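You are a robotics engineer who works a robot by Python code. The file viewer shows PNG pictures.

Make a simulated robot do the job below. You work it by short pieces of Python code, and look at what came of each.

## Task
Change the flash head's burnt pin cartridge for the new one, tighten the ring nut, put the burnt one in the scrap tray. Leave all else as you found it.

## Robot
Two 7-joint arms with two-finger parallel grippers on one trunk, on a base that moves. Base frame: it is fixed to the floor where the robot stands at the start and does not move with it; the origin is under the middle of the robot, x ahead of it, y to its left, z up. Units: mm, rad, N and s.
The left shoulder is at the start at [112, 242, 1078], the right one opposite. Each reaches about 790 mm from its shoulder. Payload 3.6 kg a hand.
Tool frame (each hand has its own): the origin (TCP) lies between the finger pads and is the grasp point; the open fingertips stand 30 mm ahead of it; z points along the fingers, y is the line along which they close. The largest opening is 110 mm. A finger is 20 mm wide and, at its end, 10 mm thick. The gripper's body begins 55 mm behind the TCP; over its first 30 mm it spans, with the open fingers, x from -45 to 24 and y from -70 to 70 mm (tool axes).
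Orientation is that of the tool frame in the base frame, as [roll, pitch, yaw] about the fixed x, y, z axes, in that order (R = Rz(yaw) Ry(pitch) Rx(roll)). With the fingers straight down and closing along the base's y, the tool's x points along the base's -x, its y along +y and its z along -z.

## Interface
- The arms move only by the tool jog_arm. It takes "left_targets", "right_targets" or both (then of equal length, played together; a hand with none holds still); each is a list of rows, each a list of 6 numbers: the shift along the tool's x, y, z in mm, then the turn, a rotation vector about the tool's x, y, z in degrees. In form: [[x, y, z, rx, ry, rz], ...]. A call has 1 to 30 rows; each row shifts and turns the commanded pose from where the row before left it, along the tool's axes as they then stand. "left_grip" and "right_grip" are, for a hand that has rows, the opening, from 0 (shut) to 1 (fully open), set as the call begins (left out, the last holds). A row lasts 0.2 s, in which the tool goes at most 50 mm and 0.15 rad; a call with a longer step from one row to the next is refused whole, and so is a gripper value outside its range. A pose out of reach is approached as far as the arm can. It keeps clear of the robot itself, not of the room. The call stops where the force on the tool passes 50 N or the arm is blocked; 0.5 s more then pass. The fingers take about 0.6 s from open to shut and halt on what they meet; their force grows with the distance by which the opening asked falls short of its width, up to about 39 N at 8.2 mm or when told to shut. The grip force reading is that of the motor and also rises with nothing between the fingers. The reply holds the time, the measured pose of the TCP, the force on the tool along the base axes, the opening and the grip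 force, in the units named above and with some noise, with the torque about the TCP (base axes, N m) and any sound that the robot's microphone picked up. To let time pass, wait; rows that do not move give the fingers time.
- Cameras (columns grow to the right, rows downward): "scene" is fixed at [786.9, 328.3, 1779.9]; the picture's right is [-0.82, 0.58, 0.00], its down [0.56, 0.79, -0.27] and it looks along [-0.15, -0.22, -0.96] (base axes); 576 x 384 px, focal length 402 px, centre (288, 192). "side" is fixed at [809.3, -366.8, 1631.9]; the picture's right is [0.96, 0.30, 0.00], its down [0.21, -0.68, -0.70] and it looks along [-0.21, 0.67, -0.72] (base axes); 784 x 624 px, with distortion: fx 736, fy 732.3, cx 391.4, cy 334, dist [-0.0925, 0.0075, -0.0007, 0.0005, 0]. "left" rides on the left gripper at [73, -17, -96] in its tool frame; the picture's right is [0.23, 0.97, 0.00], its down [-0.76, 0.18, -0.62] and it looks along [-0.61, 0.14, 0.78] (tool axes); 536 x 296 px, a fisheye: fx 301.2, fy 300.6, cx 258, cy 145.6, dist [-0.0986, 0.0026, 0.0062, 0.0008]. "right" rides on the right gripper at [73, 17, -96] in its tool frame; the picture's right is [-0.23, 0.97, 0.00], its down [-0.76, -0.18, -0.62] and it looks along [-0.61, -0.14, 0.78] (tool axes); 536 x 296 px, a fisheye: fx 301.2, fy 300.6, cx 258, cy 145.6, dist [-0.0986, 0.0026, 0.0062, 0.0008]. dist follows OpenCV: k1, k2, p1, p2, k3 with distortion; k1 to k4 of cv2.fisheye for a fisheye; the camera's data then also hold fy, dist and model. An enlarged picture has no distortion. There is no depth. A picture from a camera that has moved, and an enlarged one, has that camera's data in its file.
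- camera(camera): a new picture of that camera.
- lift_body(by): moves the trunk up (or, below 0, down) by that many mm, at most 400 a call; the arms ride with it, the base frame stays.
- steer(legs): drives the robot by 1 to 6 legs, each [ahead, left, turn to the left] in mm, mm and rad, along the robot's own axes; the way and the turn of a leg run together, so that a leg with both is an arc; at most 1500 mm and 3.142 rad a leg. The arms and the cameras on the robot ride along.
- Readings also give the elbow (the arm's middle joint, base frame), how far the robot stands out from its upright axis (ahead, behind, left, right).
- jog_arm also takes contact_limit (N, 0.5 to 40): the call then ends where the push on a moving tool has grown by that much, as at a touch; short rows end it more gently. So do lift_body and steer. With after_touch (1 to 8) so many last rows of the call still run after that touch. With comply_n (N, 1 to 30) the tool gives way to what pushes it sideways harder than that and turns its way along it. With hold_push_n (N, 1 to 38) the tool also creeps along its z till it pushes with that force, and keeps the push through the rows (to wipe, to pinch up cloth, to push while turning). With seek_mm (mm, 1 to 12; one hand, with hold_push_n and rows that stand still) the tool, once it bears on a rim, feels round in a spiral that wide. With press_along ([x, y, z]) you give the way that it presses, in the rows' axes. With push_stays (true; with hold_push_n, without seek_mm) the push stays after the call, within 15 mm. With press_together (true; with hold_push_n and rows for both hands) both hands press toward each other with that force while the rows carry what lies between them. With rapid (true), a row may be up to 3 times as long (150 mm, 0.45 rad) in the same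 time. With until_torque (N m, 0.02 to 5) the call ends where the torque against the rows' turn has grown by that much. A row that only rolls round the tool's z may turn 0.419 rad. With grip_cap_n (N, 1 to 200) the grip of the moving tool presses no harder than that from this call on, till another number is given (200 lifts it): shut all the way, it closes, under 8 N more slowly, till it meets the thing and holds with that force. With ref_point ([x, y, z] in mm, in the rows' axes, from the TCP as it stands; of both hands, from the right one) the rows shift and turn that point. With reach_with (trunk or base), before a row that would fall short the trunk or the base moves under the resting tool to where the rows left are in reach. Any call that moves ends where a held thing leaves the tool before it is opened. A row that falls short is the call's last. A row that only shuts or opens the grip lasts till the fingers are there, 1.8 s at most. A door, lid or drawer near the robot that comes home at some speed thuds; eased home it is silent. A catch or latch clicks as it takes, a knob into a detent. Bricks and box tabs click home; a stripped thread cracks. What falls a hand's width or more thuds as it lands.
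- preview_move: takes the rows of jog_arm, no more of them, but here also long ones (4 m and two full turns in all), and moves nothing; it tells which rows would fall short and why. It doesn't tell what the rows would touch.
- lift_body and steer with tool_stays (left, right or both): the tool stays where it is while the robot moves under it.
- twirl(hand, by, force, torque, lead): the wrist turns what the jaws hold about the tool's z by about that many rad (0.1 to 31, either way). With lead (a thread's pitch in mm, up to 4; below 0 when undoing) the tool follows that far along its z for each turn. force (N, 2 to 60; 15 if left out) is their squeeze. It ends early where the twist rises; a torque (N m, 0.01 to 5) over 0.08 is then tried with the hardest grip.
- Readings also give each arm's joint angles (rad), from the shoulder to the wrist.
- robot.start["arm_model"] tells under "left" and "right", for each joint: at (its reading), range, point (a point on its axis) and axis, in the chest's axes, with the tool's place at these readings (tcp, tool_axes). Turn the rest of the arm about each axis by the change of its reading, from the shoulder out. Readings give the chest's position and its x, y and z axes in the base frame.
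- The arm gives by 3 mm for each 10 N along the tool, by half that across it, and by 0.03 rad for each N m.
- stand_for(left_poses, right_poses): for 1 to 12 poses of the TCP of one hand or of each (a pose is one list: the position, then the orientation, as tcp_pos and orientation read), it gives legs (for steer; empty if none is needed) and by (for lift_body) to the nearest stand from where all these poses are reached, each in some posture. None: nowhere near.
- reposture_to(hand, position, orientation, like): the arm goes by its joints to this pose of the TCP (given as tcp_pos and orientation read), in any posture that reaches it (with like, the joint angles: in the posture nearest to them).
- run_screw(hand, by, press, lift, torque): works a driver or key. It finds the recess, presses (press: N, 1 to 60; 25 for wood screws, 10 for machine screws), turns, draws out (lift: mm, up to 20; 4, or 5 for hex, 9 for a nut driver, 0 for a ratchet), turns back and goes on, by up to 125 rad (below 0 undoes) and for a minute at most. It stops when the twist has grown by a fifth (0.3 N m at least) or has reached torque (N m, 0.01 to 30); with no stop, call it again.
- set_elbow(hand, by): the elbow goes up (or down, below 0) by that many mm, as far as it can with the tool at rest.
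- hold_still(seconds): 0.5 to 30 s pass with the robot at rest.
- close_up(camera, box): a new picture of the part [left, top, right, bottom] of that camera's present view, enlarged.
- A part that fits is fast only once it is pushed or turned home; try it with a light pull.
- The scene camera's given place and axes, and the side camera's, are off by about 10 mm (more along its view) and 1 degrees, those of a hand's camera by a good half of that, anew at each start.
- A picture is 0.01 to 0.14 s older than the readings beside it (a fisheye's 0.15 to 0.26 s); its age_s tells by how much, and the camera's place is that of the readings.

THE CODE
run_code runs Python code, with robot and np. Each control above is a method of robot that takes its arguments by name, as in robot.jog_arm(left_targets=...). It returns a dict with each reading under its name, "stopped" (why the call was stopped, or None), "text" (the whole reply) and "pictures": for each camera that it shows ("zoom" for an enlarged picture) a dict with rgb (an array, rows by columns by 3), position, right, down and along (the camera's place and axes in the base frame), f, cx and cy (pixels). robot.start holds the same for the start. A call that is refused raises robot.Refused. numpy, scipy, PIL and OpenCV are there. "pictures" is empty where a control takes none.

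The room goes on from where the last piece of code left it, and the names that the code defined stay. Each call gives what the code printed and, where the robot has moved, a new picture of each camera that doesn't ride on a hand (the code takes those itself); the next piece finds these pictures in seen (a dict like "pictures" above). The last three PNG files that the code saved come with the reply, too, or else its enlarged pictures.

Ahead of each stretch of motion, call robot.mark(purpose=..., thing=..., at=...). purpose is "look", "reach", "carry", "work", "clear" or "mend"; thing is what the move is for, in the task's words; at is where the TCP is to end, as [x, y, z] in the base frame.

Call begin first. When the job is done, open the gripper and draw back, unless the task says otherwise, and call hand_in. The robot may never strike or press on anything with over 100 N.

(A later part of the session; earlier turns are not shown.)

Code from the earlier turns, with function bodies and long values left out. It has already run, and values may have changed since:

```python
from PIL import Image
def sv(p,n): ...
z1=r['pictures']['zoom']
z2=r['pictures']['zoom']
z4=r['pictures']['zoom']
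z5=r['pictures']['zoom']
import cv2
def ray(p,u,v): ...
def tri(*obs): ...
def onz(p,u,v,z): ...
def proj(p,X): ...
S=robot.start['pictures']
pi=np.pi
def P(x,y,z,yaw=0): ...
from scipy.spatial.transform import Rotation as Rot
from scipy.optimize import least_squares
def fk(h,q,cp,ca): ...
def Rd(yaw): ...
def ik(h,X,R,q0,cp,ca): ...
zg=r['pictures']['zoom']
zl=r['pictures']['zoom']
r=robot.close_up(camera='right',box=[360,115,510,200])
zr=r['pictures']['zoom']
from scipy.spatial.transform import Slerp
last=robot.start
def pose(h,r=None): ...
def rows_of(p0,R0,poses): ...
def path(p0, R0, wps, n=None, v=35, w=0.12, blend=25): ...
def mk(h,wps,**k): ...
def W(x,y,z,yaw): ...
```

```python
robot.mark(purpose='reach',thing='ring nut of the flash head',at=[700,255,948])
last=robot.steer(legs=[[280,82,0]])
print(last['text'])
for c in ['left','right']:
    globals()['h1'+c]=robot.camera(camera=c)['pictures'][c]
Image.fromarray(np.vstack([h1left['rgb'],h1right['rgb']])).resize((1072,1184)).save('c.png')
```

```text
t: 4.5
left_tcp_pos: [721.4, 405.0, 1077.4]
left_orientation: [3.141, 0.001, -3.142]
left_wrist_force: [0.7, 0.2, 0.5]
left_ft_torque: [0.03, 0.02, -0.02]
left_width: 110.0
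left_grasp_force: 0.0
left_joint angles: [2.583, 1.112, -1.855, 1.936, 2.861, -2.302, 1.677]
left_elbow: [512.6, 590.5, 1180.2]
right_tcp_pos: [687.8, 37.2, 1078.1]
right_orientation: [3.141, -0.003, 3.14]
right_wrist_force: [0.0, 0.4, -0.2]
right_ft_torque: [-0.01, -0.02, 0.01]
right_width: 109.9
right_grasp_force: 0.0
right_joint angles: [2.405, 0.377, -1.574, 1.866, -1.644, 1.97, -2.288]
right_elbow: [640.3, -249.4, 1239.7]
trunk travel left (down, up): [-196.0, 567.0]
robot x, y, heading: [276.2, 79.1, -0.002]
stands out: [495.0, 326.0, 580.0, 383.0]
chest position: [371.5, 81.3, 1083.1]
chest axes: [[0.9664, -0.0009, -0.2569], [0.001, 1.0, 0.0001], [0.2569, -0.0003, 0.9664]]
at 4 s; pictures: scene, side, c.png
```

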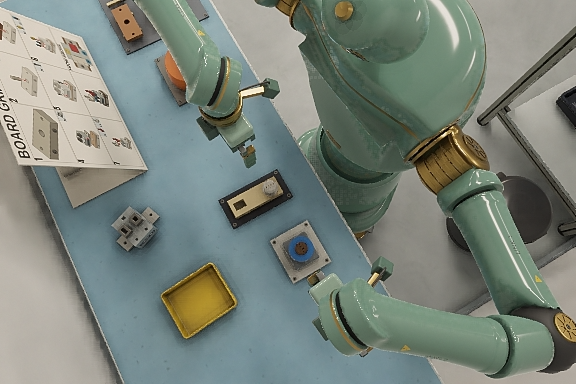

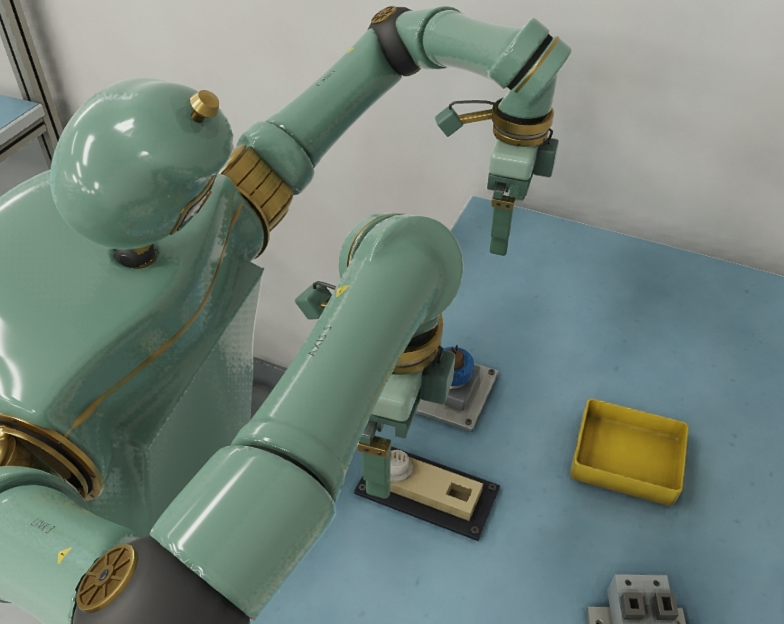

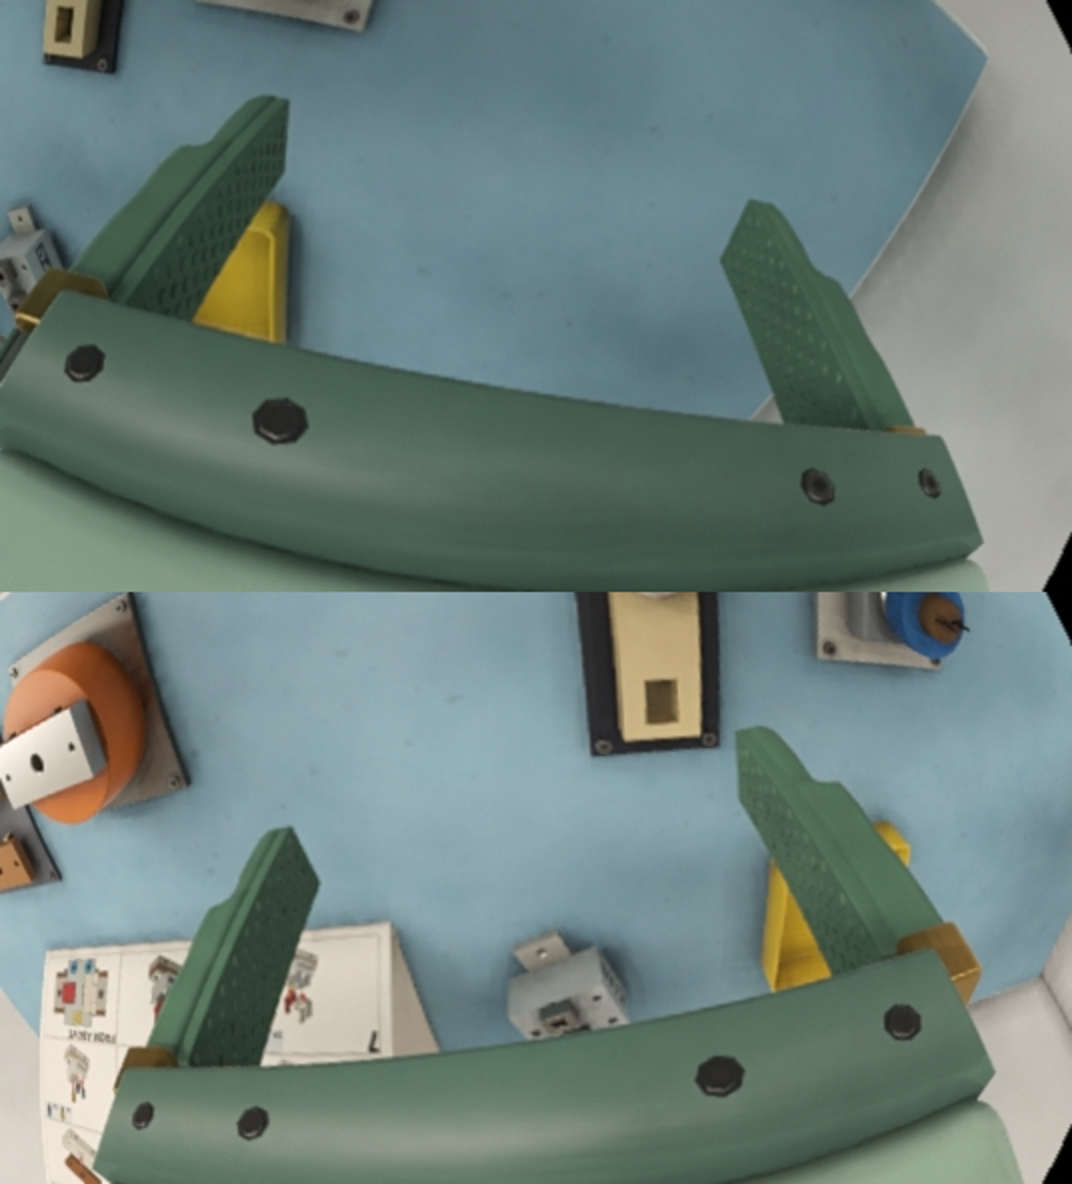

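```python
def cu(c,box):
    r=robot.close_up(camera=c,box=box);p=r['pictures']['zoom'];return p
st1=robot.camera(camera='side'); print(st1.keys())
f1=cu('side',[340,415,450,515]); sv(f1,'a.png')
f2=cu('side',[450,170,560,270]); sv(f2,'b.png')
f3=cu('scene',[205,115,300,180]); sv(f3,'c.png')
```

```text
dict_keys(['stopped', 'text', 'taken', 'pictures'])
at 4 s; pictures: a.png, b.png, c.png
```

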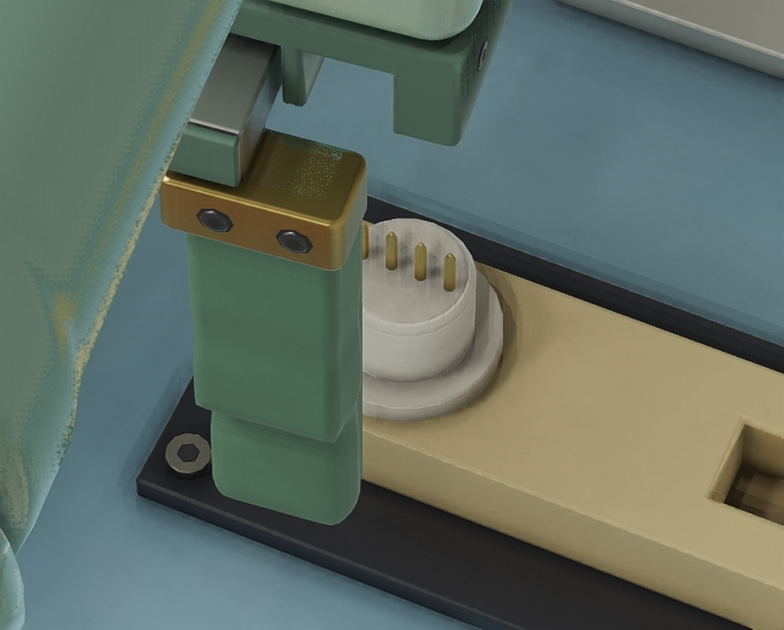

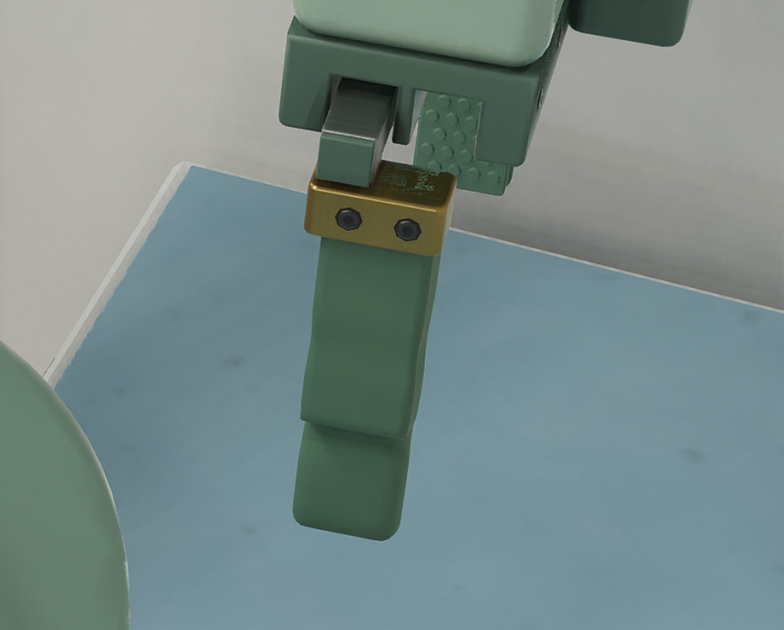

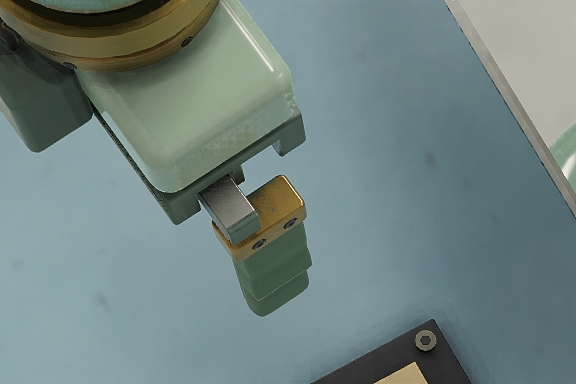

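```python
def T2B(h,x,r=None):
    p,R=pose(h,r);return p+R@np.array(x,float)
r1=last
for n,p,X,uv in [('f1',f1,T2B('right',[0,-65,30]),(280,511)),('f2',f2,T2B('left',[0,-65,30]),(345,535)),('f3',f3,T2B('right',[0,65,30]),(285,303)),('zg',zg,T2B('left',[0,-65,30],robot.start),(403,601))]:
    dep=(X-p['position'])@p['along'];e=(np.array(uv)-proj(p,X))*dep/p['f'];print(n,X,proj(p,X),uv,'mm',e)
g1=cu('right',[285,0,385,90]); sv(g1,'a.png')
g2=cu('right',[395,0,495,50]); sv(g2,'b.png')
g3=cu('left',[10,0,200,45]); sv(g3,'c.png')
for g in (g1,g2,g3): print({k:v for k,v in g.items() if k!='rgb'})
```

```text
f1 [ 687.61  -27.78 1048.06] [262.2  509.94] (280, 511) mm [2.61 0.16]
f2 [ 721.4   340.02 1047.36] [313.83 550.41] (345, 535) mm [ 6.22 -3.08]
f3 [ 687.81  102.22 1048.14] [343.12 338.68] (285, 303) mm [-18.85 -11.57]
zg [ 442.63  257.62 1046.06] [392.64 615.34] (403, 601) mm [ 3.57 -4.95]
{'position': array([ 613.2,   53.1, 1176. ]), 'right': array([ 0.23,  0.97, -0.  ]), 'down': array([ 0.76, -0.18,  0.62]), 'along': array([ 0.61, -0.14, -0.78]), 'f': 1245.6, 'cx': -113.9, 'cy': 758.4, 'age_s': 0.18}
{'position': array([ 613.2,   53.1, 1176. ]), 'right': array([ 0.23,  0.97, -0.  ]), 'down': array([ 0.76, -0.18,  0.62]), 'along': array([ 0.61, -0.14, -0.78]), 'f': 632.2, 'cx': -334.7, 'cy': 652.6, 'age_s': 0.18}
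{'position': array([ 647.6,  387.5, 1172.4]), 'right': array([-0.23,  0.97, -0.  ]), 'down': array([0.76, 0.18, 0.62]), 'along': array([ 0.61,  0.14, -0.78]), 'f': 404.6, 'cx': 619.1, 'cy': 522.5, 'age_s': 0.208}
at 4 s; pictures: a.png, b.png, c.png
```

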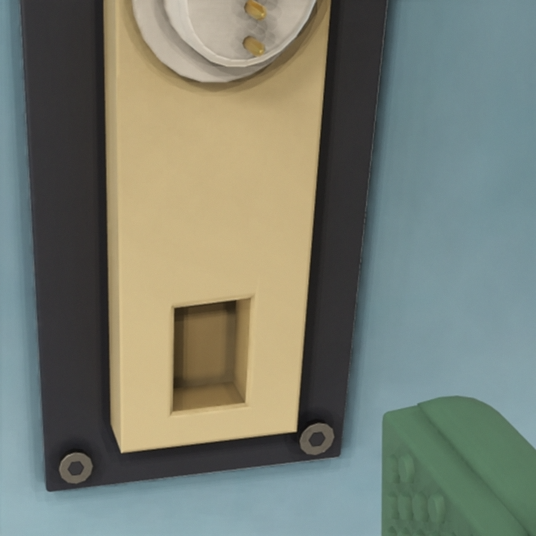

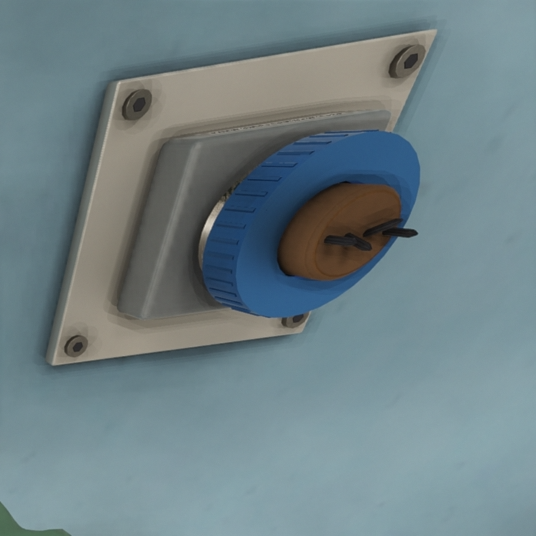

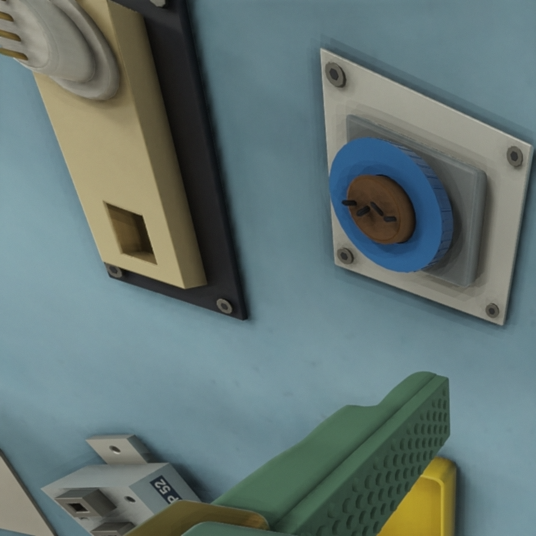

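```python
print(zl['rgb'].shape,zr['rgb'].shape)
k1=cu('right',[110,105,175,170]);k2=cu('right',[350,55,415,120]);k3=cu('left',[100,35,165,100]);k4=cu('left',[345,90,410,155])
def draw(p,pts):
    im=p['rgb'].copy()
    for X in pts:
        u,v=proj(p,X);cv2.circle(im,(int(round(u)),int(round(v))),3,(255,0,0),1)
    return im
def fp(h): return [T2B(h,[x,y,30]) for x in(-10,10) for y in(-55,55,-65,65)]
Image.fromarray(np.hstack([draw(k1,fp('right')),draw(k2,fp('right'))])).save('a.png')
Image.fromarray(np.hstack([draw(k3,fp('left')),draw(k4,fp('left'))])).save('b.png')
print([k['rgb'].shape for k in(k1,k2,k3,k4)])
```

```text
(536, 536, 3) (536, 536, 3)
[(536, 536, 3), (536, 536, 3), (536, 536, 3), (536, 536, 3)]
at 4 s; pictures: a.png, b.png
```

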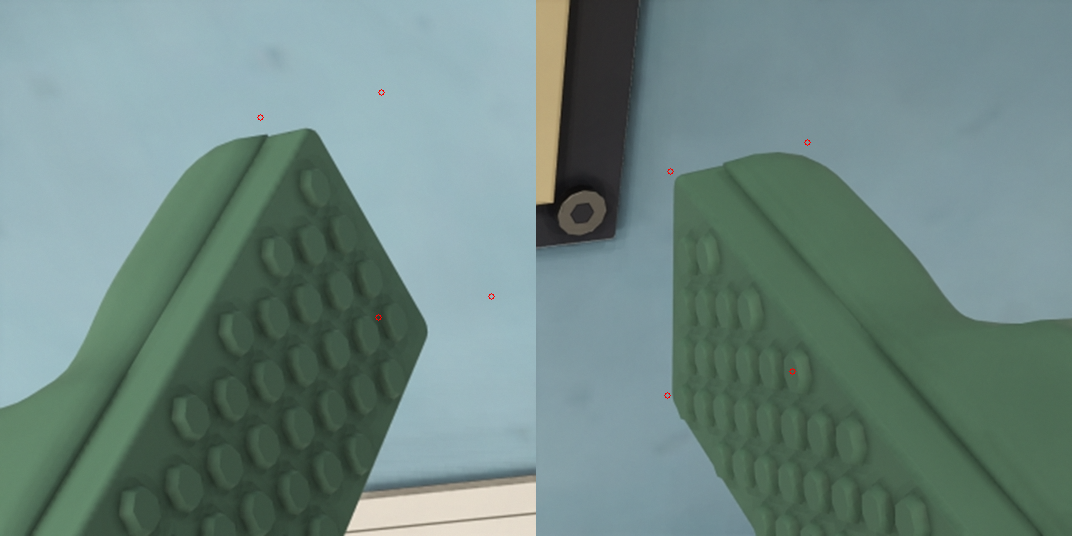

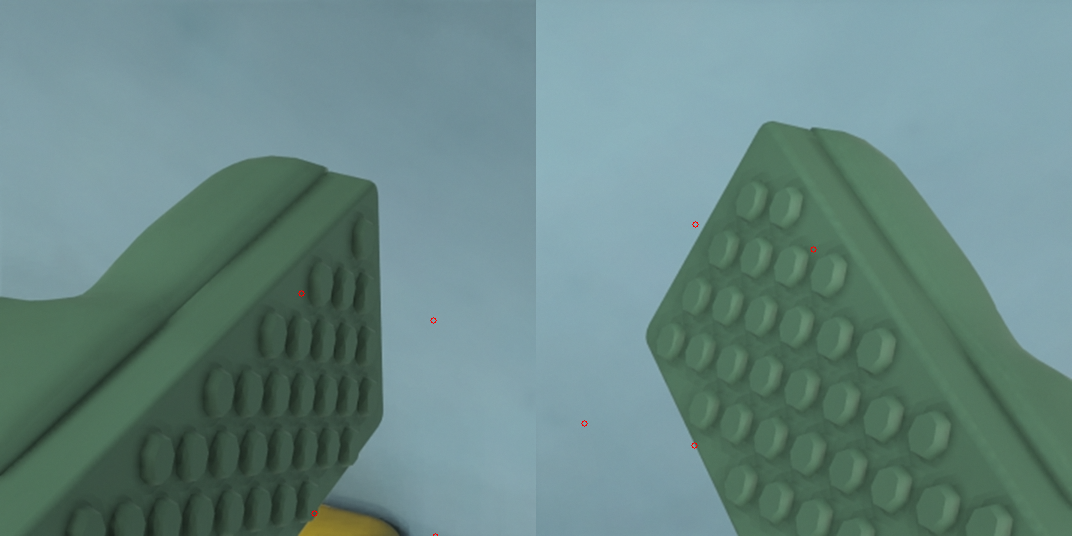

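```python
for i in range(4):
    p=robot.camera(camera='right')['pictures']['right'];print(p['position'],np.array(p['along'])*1000)
print(k1['position'],k2['position'],g1['position'],h1right['position'])
print(T2B('right',[73,17,-96]), T2B('left',[73,-17,-96]),k3['position'],g3['position'])
```

```text
[ 613.2   53.1 1176. ] [ 606.3 -142.9 -782.3]
[ 613.2   53.1 1176. ] [ 606.3 -142.9 -782.3]
[ 613.2   53.1 1176. ] [ 606.3 -142.9 -782.3]
[ 613.2   53.1 1176. ] [ 606.3 -142.9 -782.3]
[ 613.2   53.1 1176. ] [ 613.2   53.1 1176. ] [ 613.2   53.1 1176. ] [ 613.2   53.1 1176. ]
[ 615.12   54.26 1174.33] [ 648.3   387.97 1173.32] [ 647.6  387.5 1172.4] [ 647.6  387.5 1172.4]
at 4 s; pictures: none, as the robot has not moved
```

```python
MNT={'left':(np.array([73,-17,-96.]),np.array([[0.23,0.97,0],[-0.76,0.18,-0.62],[-0.61,0.14,0.78]])),'right':(np.array([73,17,-96.]),np.array([[-0.23,0.97,0],[-0.76,-0.18,-0.62],[-0.61,-0.14,0.78]]))}
def camR(p): return np.array([p['right'],p['down'],p['along']],float).T
# nominal camera axes in tool frame, from readings
for h,ps in [('left',[(h0left,robot.start),(h1left,r1)]),('right',[(h0right,robot.start),(h1right,r1)])]:
    for p,r in ps:
        t,R=pose(h,r);print(h,R.T@(p['position']-t),(R.T@camR(p)).T.round(4).tolist())
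```

```text
left [ 74.83 -16.12 -96.78] [[0.2267, 0.974, 0.0009], [-0.7616, 0.1779, -0.6231], [-0.607, 0.1407, 0.7821]]
left [ 73.7  -17.47 -95.08] [[0.2279, 0.9736, 0.0014], [-0.7615, 0.1793, -0.6229], [-0.6068, 0.1409, 0.7823]]
right [ 72.88  16.2  -95.97] [[-0.2268, 0.974, -0.0003], [-0.7599, -0.1771, -0.6254], [-0.6092, -0.1415, 0.7803]]
right [ 74.92  15.84 -97.67] [[-0.2277, 0.9737, -0.0001], [-0.7599, -0.1778, -0.6253], [-0.6089, -0.1424, 0.7804]]
at 4 s; pictures: none, as the robot has not moved
```

```python
def nomR(h):
    s=1 if h=='left' else -1
    a=np.array([-0.608,s*0.1416,0.7812]);a/=np.linalg.norm(a)
    r=np.array([s*a[1]*s*s, -a[0]*1,0.]); r=np.array([a[1],-a[0],0.]); r/=np.linalg.norm(r)
    return np.array([r,np.cross(a,r),a]).T
for h in('left','right'): print(nomR(h).T.round(4).tolist())
# observations: (cam, group, pic, name, u, v, sigma_px)
OBS=[];GP={}
def add(cam,grp,p,d,s=1.5):
    if cam in('left','right'): GP.setdefault((cam,grp),p)
    for n,(u,v) in d.items(): OBS.append((cam,grp,p,n,u,v,s))
add('side',0,z1,{'h-+':(274,162),'h++':(598,266),'h--':(129,434),'h+-':(468,550),'old':(383,172),'nut':(381,211)})
add('scene',0,z4,{'h-+':(425,241),'h++':(254,341),'h--':(315,50),'h+-':(146,146),'old':(291,177),'nut':(290,180)},1.0)
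add('side',0,z2,{'n-+':(166,102),'n++':(694,297),'n--':(60,298),'n+-':(609,511),'new':(230,157)})
add('scene',0,z5,{'n-+':(451,187),'n++':(146,354),'n--':(377,60),'n+-':(74,221),'new':(344,134)},1.0)
add('left',0,zl,{'h-+':(459,275.2),'h--':(98,178.4)})
add('right',0,zr,{'h-+':(403.5,205.5),'n--':(46,240.8)})
add('right',1,g1,{'n+-':(76,467),'n++':(316,439)})
add('right',1,g2,{'h--':(137,103),'h-+':(409,60),'h+-':(76,346)})
add('left',1,g3,{'h--':(336,74),'h-+':(515,156),'h+-':(345,256),'h++':(492,311),'n++':(224,306),'n+-':(115,271)})
FOBS=[('right',k1,(10,-1),(313,126)),('right',k1,(-10,-1),(430,332)),('right',k2,(10,1),(138,177)),('right',k2,(-10,1),(136,400)),
      ('left',k3,(10,-1),(377,181)),('left',k3,(-10,-1),(384,414)),('left',k4,(10,1),(231,119)),('left',k4,(-10,1),(108,336))]
KOBS=[('side',f1,T2B('right',[0,-64,29.5],r1),(280,511)),('side',f2,T2B('left',[0,-64,29.5],r1),(345,535)),('scene',f3,T2B('right',[0,64,29.5],r1),(285,303)),('side',zg,T2B('left',[0,-64,29.5],robot.start),(403,601))]
CAMS=['side','scene','left','right'];SOL={}
def apply(pos,R,d): return pos+R@d[:3],R@Rot.from_rotvec(d[3:]/1000).as_matrix()
def prj(p,pos,R,X):
    c=R.T@(X-pos);return np.array([p['cx']+p['f']*c[0]/c[2],p['cy']+p['f']*c[1]/c[2]])
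def BA(verbose=True):
    names=sorted({o[3] for o in OBS});gs=list(GP)
    X0=[]
    for n in names:
        ob=[(o[2],o[4],o[5]) for o in OBS if o[3]==n]
        X0.append(SOL['P'][n] if 'P' in SOL and n in SOL['P'] else tri(*ob)[0])
    x0=np.r_[np.zeros(24+6*len(gs)+3),np.ravel(X0)]
    def un(x):
        return dict(zip(CAMS,x[:24].reshape(4,6))),dict(zip(gs,x[24:24+6*len(gs)].reshape(-1,6))),x[24+6*len(gs):27+6*len(gs)],dict(zip(names,x[27+6*len(gs):].reshape(-1,3)))
    def res(x,show=False):
        D,G,F,Pn=un(x);r=[]
        for c in CAMS: r+=list(D[c]/([8,8,14,14,14,14] if c in('side','scene') else [5,5,7,9,9,9]))
        for g in gs: r+=list(G[g]/[0.8,0.8,0.8,1.5,1.5,1.5])
        r+=list(F/0.5)
        for cam,grp,p,n,u,v,s in OBS:
            if (cam,grp) in G:
                q=GP[(cam,grp)];pos,R=apply(np.array(q['position']),camR(q),G[(cam,grp)])
            else: pos,R=np.array(p['position']),camR(p)
            pos,R=apply(pos,R,D[cam]);e=prj(p,pos,R,Pn[n])-[u,v];r+=list(e/s)
            if show and np.abs(e).max()>2*s: print(cam,grp,n,e)
        for h,p,(x_,sy),uv in FOBS:
            pos,R=apply(MNT[h][0],nomR(h),D[h]);e=prj(p,pos,R,np.array([x_*(1+F[0]/10),sy*(55+F[1]),30+F[2]]))-uv;r+=list(e/3)
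            if show and np.abs(e).max()>5: print('finger',h,e)
        for c,p,X,uv in KOBS:
            pos,R=apply(np.array(p['position']),camR(p),D[c]);e=(prj(p,pos,R,X)-uv)*((X-pos)@R[:,2])/p['f'];r+=list(e/1.3)
            if show: print('tip',c,e)
        for pre in 'hn':
            zs=[Pn[n][2] for n in names if n[0]==pre and n[1] in '+-' and len(n)==3];r+=[(z-np.mean(zs))/0.1 for z in zs]
        return np.array(r)
    s=least_squares(res,x0);D,G,F,Pn=un(s.x);SOL.update(D=D,G=G,F=F,P=Pn)
    if verbose:
        res(s.x,True);print('cost',s.cost,'F',F)
        for c in CAMS: print(c,D[c])
        for g in gs: print(g,G[g])
        for n in names: print(n,Pn[n])
        print('head centre',np.mean([Pn[n] for n in('h--','h-+','h+-','h++')],0))
BA()
```

```text
[[0.2268, 0.9739, 0.0], [-0.7608, 0.1772, -0.6243], [-0.608, 0.1416, 0.7812]]
[[-0.2268, 0.9739, 0.0], [-0.7608, -0.1772, -0.6243], [-0.608, -0.1416, 0.7812]]
tip side [ 0.5  -0.33]
tip side [-0.01 -0.84]
tip scene [ 0.61 -0.12]
tip side [0.22 0.12]
cost 13.799618681534021 F [-0.35  0.43 -0.13]
side [-0.68 -5.58  7.16 -8.89 -4.14 -3.33]
scene [  9.46  -0.29  -1.76 -14.61  10.5    2.89]
left [  0.21   5.85  11.14   1.3   -6.29 -10.56]
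right [ 0.31 -1.93  3.92  2.94  2.07 10.56]
('left', 0) [-0.08  0.28 -0.01 -0.44 -0.12  0.06]
('right', 0) [-0.12 -0.31  0.04  0.44 -0.17 -0.23]
('right', 1) [ 0.52  0.37  0.07 -0.5   0.47  0.17]
('left', 1) [ 0.11 -0.22 -0.31  0.51 -0.08  0.27]
h++ [737.39 315.77 860.41]
h+- [727.08 222.35 860.41]
h-+ [653.5  324.85 860.41]
h-- [643.29 231.36 860.41]
n++ [777.86 134.93 859.27]
n+- [770.91  71.3  859.26]
n-+ [634.48 150.81 859.27]
n-- [627.49  87.13 859.27]
new [662.77 115.15 897.23]
nut [690.47 273.72 909.86]
old [690.38 273.87 922.98]
head centre [690.32 273.58 860.41]
at 4 s; pictures: none, as the robot has not moved
```

```python
def cor(cam,p,grp=None):
    q=dict(p);pos,R=np.array(p['position'],float),camR(p)
    if grp is not None:
        g=GP[(cam,grp)];pos,R=apply(np.array(g['position']),camR(g),SOL['G'][(cam,grp)])
    pos,R=apply(pos,R,SOL['D'][cam]);q.update(position=pos,right=R[:,0],down=R[:,1],along=R[:,2]);return q
cs,cc=cor('side',S['side']),cor('scene',S['scene'])
print('table left edge',onz(cs,473,197,853),onz(cs,783,275,853),'skirt',onz(cs,340,412,0),onz(cc,420,335,0))
for n,a,b in [('t-+',(590,400),(240,303)),('t++',(689,424),(186,339)),('t+-',(680,497),(160,294)),('t--',(571,468),(212,262))]:
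    print(n,*tri((cs,*a),(cc,*b)))
print('blk',tri((cor('side',z1),441,436),(cor('scene',z4),188,155)))
cp=np.array(last['chest position']);ca=last['chest axes']
print(ik('left',np.array([770,490,1040.]),Rd(-6),np.array(last['left_joint angles']),cp,ca))
Rr=mk('right',[W(690,200,1040,-35),W(690.4,273.7,985,-50)],v=30)
Lr=mk('left',[W(770,490,1040,-6)],n=len(Rr)-4)+[[0]*6]*4
print(len(Rr),robot.preview_move(left_targets=Lr,right_targets=Rr)['text'])
```

```text
table left edge [618.29 717.96 853.  ] [1149.86  668.49  853.  ] skirt [290.18 795.32  -0.  ] [405.22 793.61   0.  ]
t-+ [868.68 288.64 879.64] [4.5, 4.5]
t++ [998.46 283.13 883.85] [1.7, 1.7]
t+- [994.69 171.9  880.38] [0.4, 0.4]
t-- [865.38 179.04 875.17] [0.5, 0.5]
blk (array([715.8 , 238.08, 879.14]), [0.1, 0.1])
(array([ 2.39,  1.19, -1.81,  1.69,  2.67, -2.31,  1.26]), np.float64(0.004406611475728983), array([ 515.35,  601.34, 1149.09]))
12 every row is in reach
at 4 s; pictures: scene, side
```

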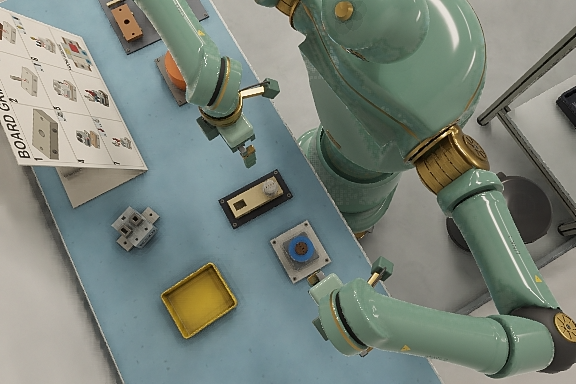

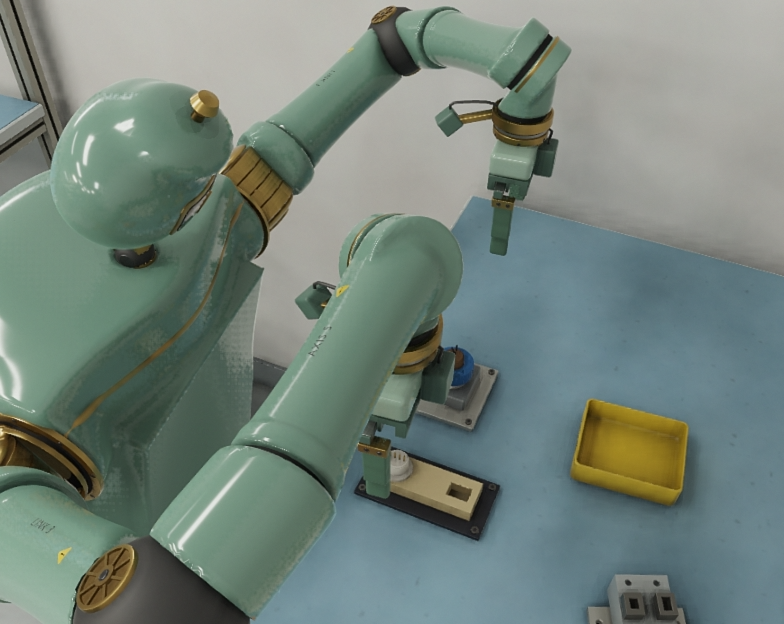

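```python
Rr=mk('right',[W(690,215,1030,-38),W(690.4,273.7,975,-50)],v=30)
Lr=mk('left',[W(770,495,1040,-6)],n=len(Rr)-4)+[[0]*6]*4
robot.mark(purpose='reach',thing='ring nut',at=[690,274,975])
last=robot.jog_arm(left_targets=Lr,right_targets=Rr,right_grip=0.68,left_grip=0.45)
print(last['text']); r2=last
h2=robot.camera(camera='right')['pictures']['right']; Image.fromarray(h2['rgb']).resize((1072,592),Image.LANCZOS).save('a.png')
m1=cu('right',[170,0,340,140]); Image.fromarray(m1['rgb']).resize((1072,1072),Image.LANCZOS).save('b.png')
c=cor('right',m1)
for n in('h--','h-+','h+-','h++','old','nut'): print(n,2*proj(c,SOL['P'][n]))
```

```text
t: 7.8
left_tcp_pos: [769.5, 495.3, 1038.7]
left_orientation: [-3.138, -0.003, 3.037]
left_wrist_force: [0.0, -0.4, 0.2]
left_ft_torque: [-0.01, 0.02, 0.01]
left_width: 50.0
left_grasp_force: 0.0
left_joint angles: [2.386, 1.194, -1.792, 1.689, 2.677, -2.334, 1.267]
left_elbow: [514.8, 604.2, 1144.6]
right_tcp_pos: [690.5, 273.1, 975.8]
right_orientation: [3.14, -0.002, 2.272]
right_wrist_force: [0.3, 0.0, 0.3]
right_ft_torque: [-0.01, -0.02, -0.02]
right_width: 75.1
right_grasp_force: 0.0
right_joint angles: [2.194, -0.389, -1.655, 1.168, -1.742, 1.813, -1.311]
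right_elbow: [647.9, -17.3, 1175.7]
left joints allow a turn about the tool's z of: [4.538, -2.094]
right joints allow a turn about the tool's z of: [4.363, -1.571]
trunk travel left (down, up): [-196.0, 567.0]
robot x, y, heading: [276.1, 79.1, -0.002]
stands out: [542.0, 326.0, 588.0, 311.0]
chest position: [371.4, 81.6, 1083.1]
chest axes: [[0.9664, -0.001, -0.257], [0.0009, 1.0, -0.0003], [0.257, 0.0, 0.9664]]
h-- [101.62 576.65]
h-+ [ 463.89 -149.91]
h+- [623.35 862.12]
h++ [1061.13  312.54]
old [567.76 672.29]
nut [565.91 616.22]
at 8 s; pictures: scene, side, a.png, b.png
```

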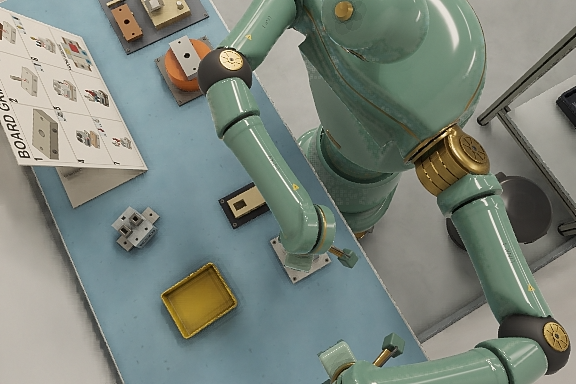

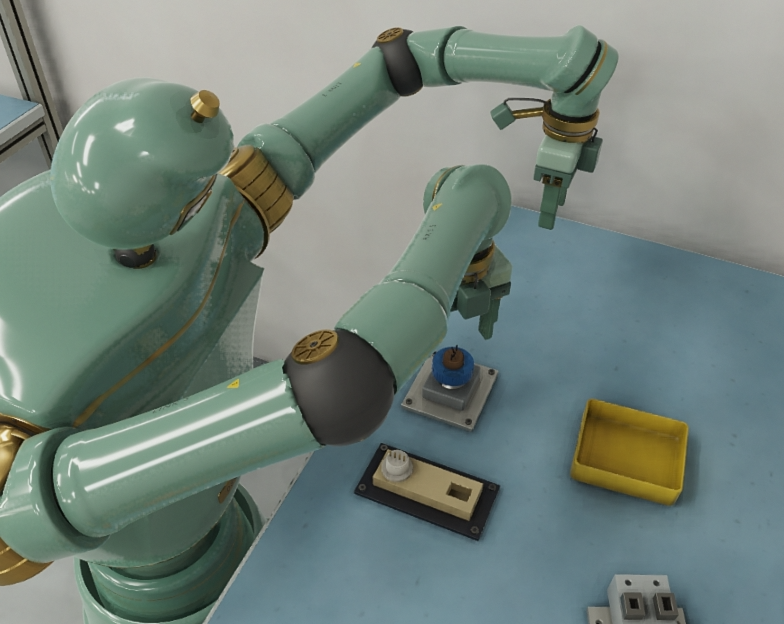

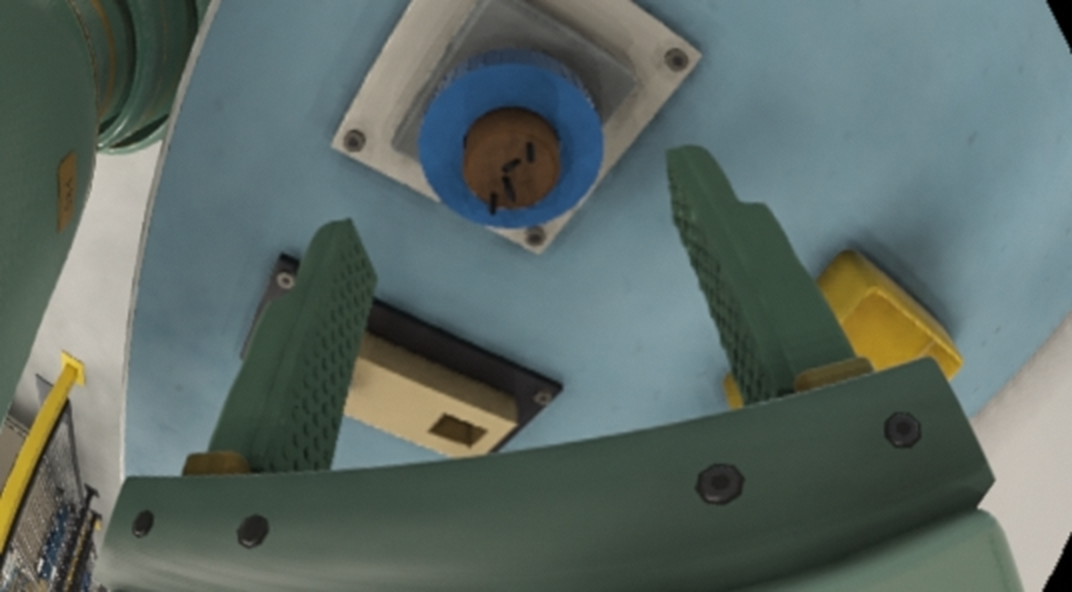

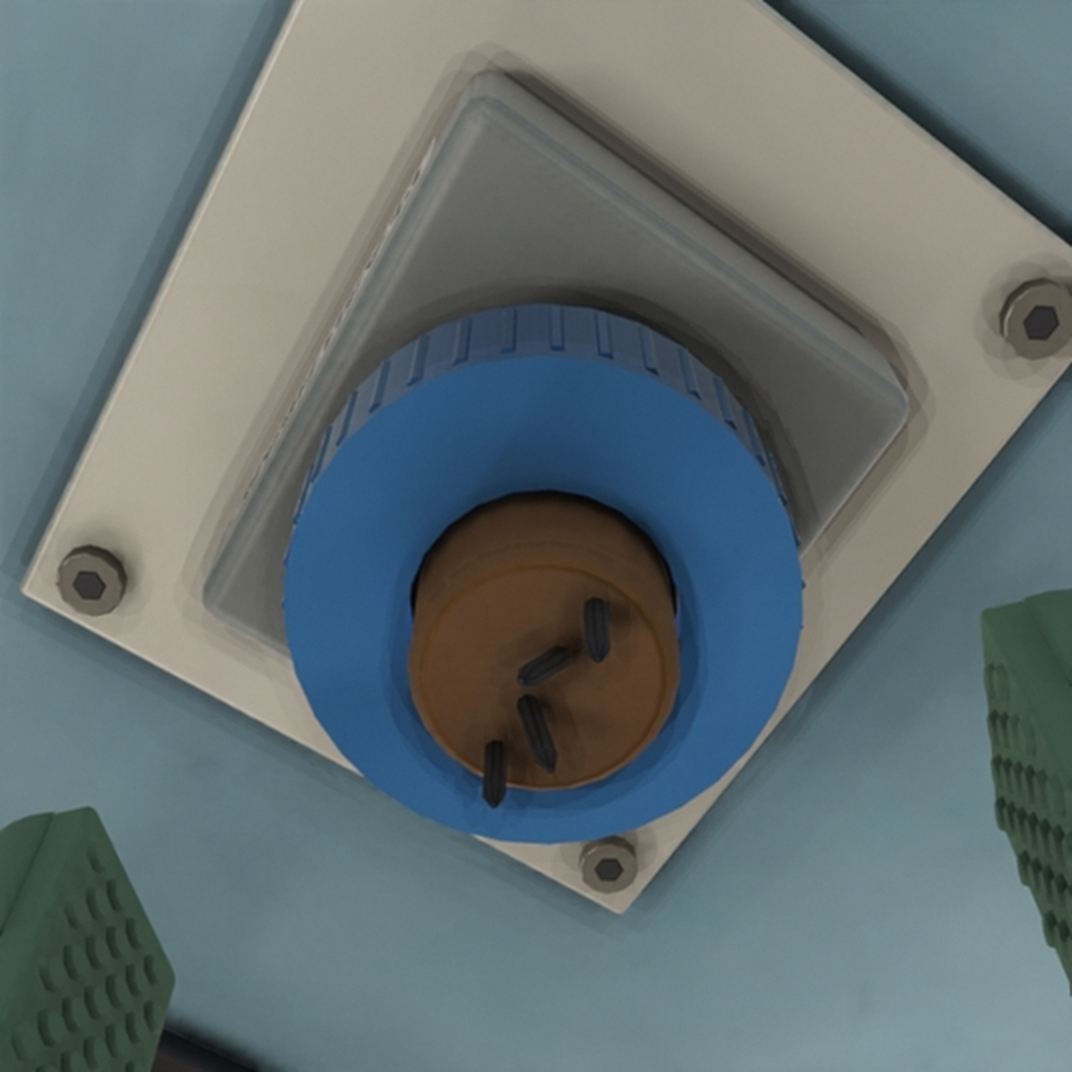

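```python
m2=cu('right',[125,115,300,240]); Image.fromarray(m2['rgb']).resize((1072,1072),Image.LANCZOS).save('b.png')
c=cor('right',m2)
for n in('n--','n-+','n+-','n++'): print(n,2*proj(c,SOL['P'][n]))
f4=cu('side',[410,285,530,400]); sv(f4,'a.png')
print(proj(cor('side',f4),T2B('right',[0,47,29.5])),proj(cor('side',f4),T2B('right',[0,-47,29.5])))
```

```text
n-- [ 53.1 539.1]
n-+ [173.2  298.74]
n+- [743.03 799.63]
n++ [917.17 625.7 ]
[486.82 263.02] [125.21 376.82]
at 8 s; pictures: b.png, a.png
```

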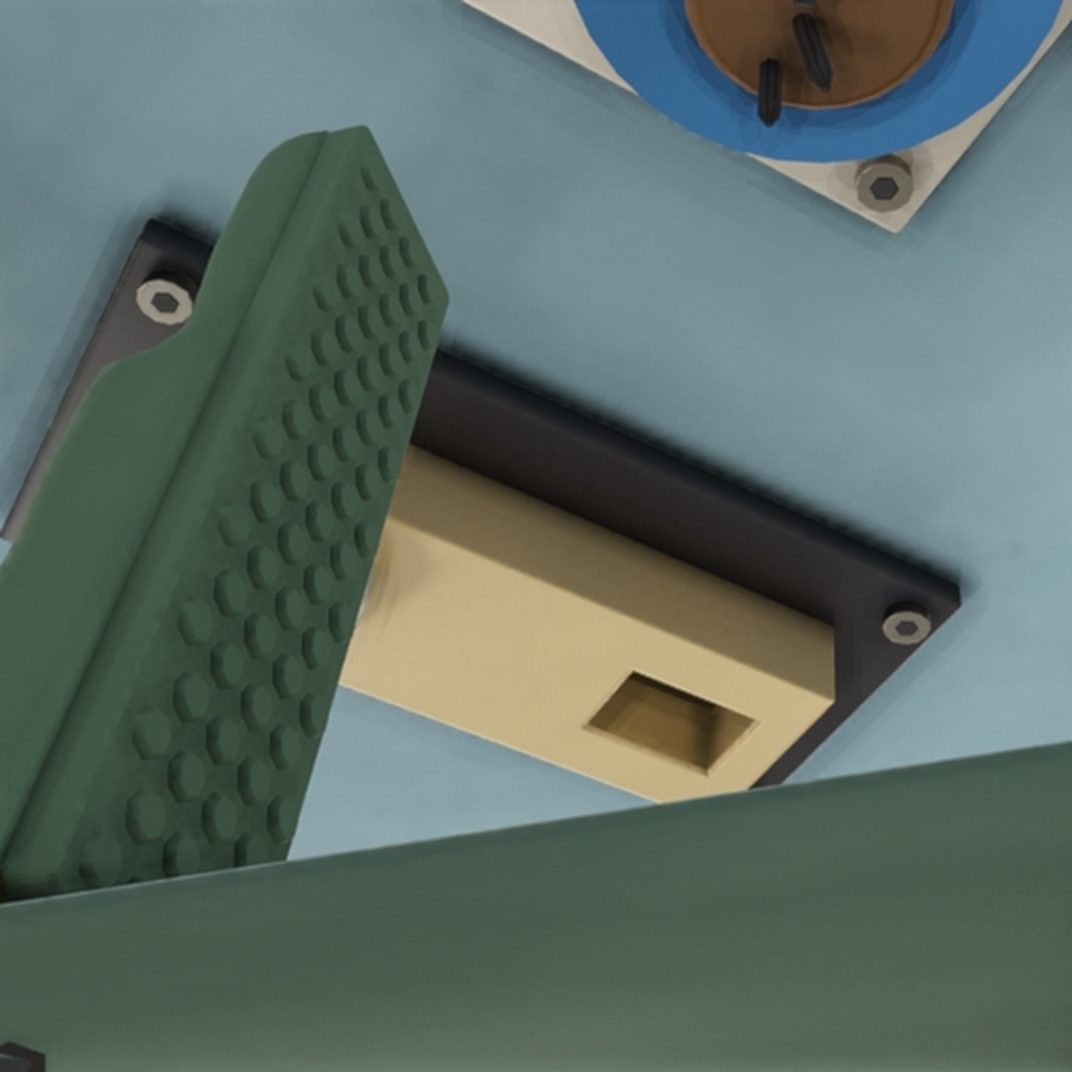

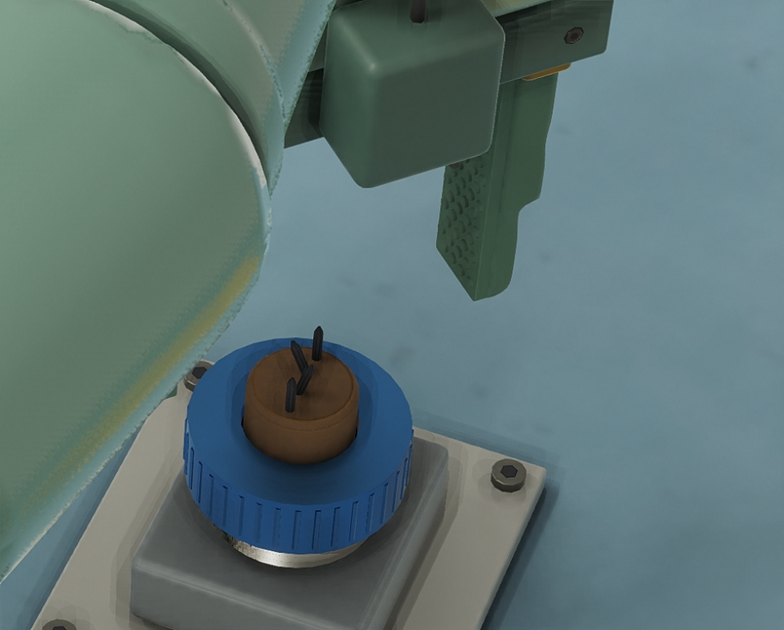

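```python
add('right',2,m1,{'h--':(44.5,292.5),'h+-':(304.5,434.5),'h++':(521,161.5),'old':(272,340)},1.0)
add('right',2,m2,{'n-+':(82.5,150.5),'n++':(453,313.5),'h+-':(442,94)},1.0)
FOBS=[(h,p,(a,b*55),uv) for h,p,(a,b),uv in FOBS]
FOBS+=[('right',m1,(10,-37.5),(46.5,403)),('right',m1,(-10,-37.5),(88.5,490)),('right',m1,(10,37.5),(490,305.5))]
KOBS+=[('side',f4,T2B('right',[9.7,37.9,29.9],r2),(436,246)),('side',f4,T2B('right',[-9.7,37.9,29.9],r2),(473,301))]
import inspect
def BA(verbose=True):
    names=sorted({o[3] for o in OBS});gs=list(GP);X0=[]
    for n in names:
        X0.append(SOL['P'][n] if n in SOL['P'] else tri(*[(cor(o[0],o[2]),o[4],o[5]) for o in OBS if o[3]==n])[0])
    x0=np.r_[np.zeros(24+6*len(gs)+3),np.ravel(X0)]
    def un(x):
        return dict(zip(CAMS,x[:24].reshape(4,6))),dict(zip(gs,x[24:24+6*len(gs)].reshape(-1,6))),x[24+6*len(gs):27+6*len(gs)],dict(zip(names,x[27+6*len(gs):].reshape(-1,3)))
    def res(x,show=False):
        D,G,F,Pn=un(x);r=[]
        for c in CAMS: r+=list(D[c]/([8,8,14,14,14,14] if c in('side','scene') else [5,5,7,9,9,9]))
        for g in gs: r+=list(G[g]/[0.8,0.8,0.8,1.5,1.5,1.5])
        r+=list(F/0.5)
        for cam,grp,p,n,u,v,s in OBS:
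            if (cam,grp) in G:
                q=GP[(cam,grp)];pos,R=apply(np.array(q['position']),camR(q),G[(cam,grp)])
            else: pos,R=np.array(p['position']),camR(p)
            pos,R=apply(pos,R,D[cam]);e=prj(p,pos,R,Pn[n])-[u,v];r+=list(e/s)
            if show and np.abs(e).max()>2*s: print(cam,grp,n,e)
        for h,p,(x_,y_),uv in FOBS:
            pos,R=apply(MNT[h][0],nomR(h),D[h]);e=(prj(p,pos,R,np.array([x_*(1+F[0]/10),y_+np.sign(y_)*F[1],30+F[2]]))-uv)*150/p['f'];r+=list(e/0.25)
            if show and np.abs(e).max()>0.4: print('finger',h,e)
        for c,p,X,uv in KOBS:
            pos,R=apply(np.array(p['position']),camR(p),D[c]);e=(prj(p,pos,R,X)-uv)*((X-pos)@R[:,2])/p['f'];r+=list(e/1.3)
            if show: print('tip',c,e)
        for pre in 'hn':
            zs=[Pn[n][2] for n in names if n[0]==pre and n[1] in '+-' and len(n)==3];r+=[(z-np.mean(zs))/0.1 for z in zs]
        return np.array(r)
    s=least_squares(res,x0);D,G,F,Pn=un(s.x);SOL.update(D=D,G=G,F=F,P=Pn)
    if verbose:
        res(s.x,True);print('cost',s.cost,'F',F)
        for c in CAMS: print(c,D[c])
        for g in gs: print(g,G[g])
        for n in names: print(n,Pn[n])
        print('head centre',np.mean([Pn[n] for n in('h--','h-+','h+-','h++')],0))
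BA()
def toolcam(h,p):
    q=dict(p);pos,R=apply(MNT[h][0],nomR(h),SOL['D'][h]);q.update(position=pos,right=R[:,0],down=R[:,1],along=R[:,2]);return q
def toolpose(h,grp):
    g=GP[(h,grp)];pos,R=apply(np.array(g['position']),camR(g),SOL['G'][(h,grp)]);Rt=R@nomR(h).T;return pos-Rt@MNT[h][0],Rt
t,Rt=toolpose('right',2);print(t,Rt[:,2]*1000,'nut in tool',Rt.T@(SOL['P']['nut']-t))
def circ(p,pts,z):
    Q=np.array([onz(p,u,v,z)[:2] for u,v in pts]);s=np.linalg.lstsq(np.c_[2*Q,np.ones(len(Q))],(Q**2).sum(1),rcond=None)[0];return s[:2],2*np.sqrt(s[2]+s[:2]@s[:2])
zt=(Rt.T@(SOL['P']['nut']-t))[2]
print(circ(toolcam('right',m1),[(142.5,298),(401.5,300),(272,178),(272,421.5)],zt))
```

```text
tip side [ 0.87 -0.52]
tip side [ 0.54 -1.14]
tip scene [0.29 0.4 ]
tip side [0.55 0.1 ]
tip side [0.11 0.27]
tip side [0.35 0.23]
cost 17.56746269074214 F [-0.31  0.71 -0.11]
side [-0.3  -4.22  8.02 -7.5  -5.13 -2.52]
scene [  9.55  -0.55  -0.15 -14.17  10.64   2.87]
left [  0.27   6.13  10.51   2.42  -6.71 -10.55]
right [ 0.59 -1.8   3.24  3.58  0.43 10.24]
('left', 0) [-0.33  0.31 -0.03 -0.48 -0.49  0.07]
('right', 0) [-0.08 -0.25 -0.02  0.37 -0.03 -0.09]
('right', 1) [ 0.38  0.22  0.16 -0.32  0.31  0.14]
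('left', 1) [-0.19 -0.41 -0.24  0.69 -0.05  0.23]
('right', 2) [ 1.19 -0.21 -0.41  0.08  0.57 -0.12]
h++ [736.72 315.07 861.06]
h+- [726.39 221.64 861.08]
h-+ [652.94 324.15 861.06]
h-- [642.76 230.78 861.07]
n++ [777.07 134.55 859.58]
n+- [770.14  70.96 859.58]
n-+ [633.95 150.54 859.58]
n-- [626.95  86.88 859.58]
new [662.22 114.82 897.53]
nut [689.89 273.1  910.27]
old [689.64 273.24 923.24]
head centre [689.7  272.91 861.07]
[690.14 272.23 975.7 ] [    0.18     4.49 -1000.01] nut in tool [ 0.61  0.18 65.43]
(array([0.83, 0.06]), np.float64(53.74176031801738))
at 8 s; pictures: none, as the robot has not moved
```

```python
robot.mark(purpose='reach',thing='ring nut',at=[689.7,273,920])
last=robot.jog_arm(right_targets=[[0.2,0.05,16,0,0,0],[0.2,0.05,20,0,0,0],[0.2,0,14,0,0,0],[0,0,6,0,0,0]])
print(last['text']); r3=last
m3=cu('right',[150,40,370,220]); Image.fromarray(m3['rgb']).resize((1072,1072),Image.LANCZOS).save('b.png')
f5=cu('side',[410,310,520,410]); sv(f5,'a.png')
Image.fromarray(zl['rgb']).rotate(180).crop((200,120,400,240)).resize((1000,600),Image.LANCZOS).save('c.png')
```

```text
t: 9.0
left_tcp_pos: [769.5, 495.3, 1038.8]
left_orientation: [-3.138, -0.003, 3.037]
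left_wrist_force: [-0.1, -0.5, 0.7]
left_ft_torque: [-0.01, -0.01, -0.01]
left_width: 50.0
left_grasp_force: 0.1
left_joint angles: [2.386, 1.194, -1.792, 1.689, 2.677, -2.334, 1.267]
left_elbow: [514.8, 604.2, 1144.6]
right_tcp_pos: [689.6, 272.6, 918.8]
right_orientation: [3.14, 0.0, 2.272]
right_wrist_force: [1.1, -0.1, -0.4]
right_ft_torque: [0.02, 0.0, 0.01]
right_width: 75.1
right_grasp_force: 0.0
right_joint angles: [2.082, -0.393, -1.721, 1.213, -1.785, 1.709, -1.229]
right_elbow: [659.2, -13.7, 1142.8]
right joints allow a turn about the tool's z of: [4.363, -1.745]
trunk travel left (down, up): [-196.0, 567.0]
robot x, y, heading: [276.1, 79.1, -0.002]
stands out: [542.0, 326.0, 588.0, 311.0]
chest position: [371.5, 81.7, 1083.1]
chest axes: [[0.9664, -0.001, -0.257], [0.001, 1.0, -0.0003], [0.257, 0.0, 0.9664]]
at 9 s; pictures: scene, side, b.png, a.png, c.png
```

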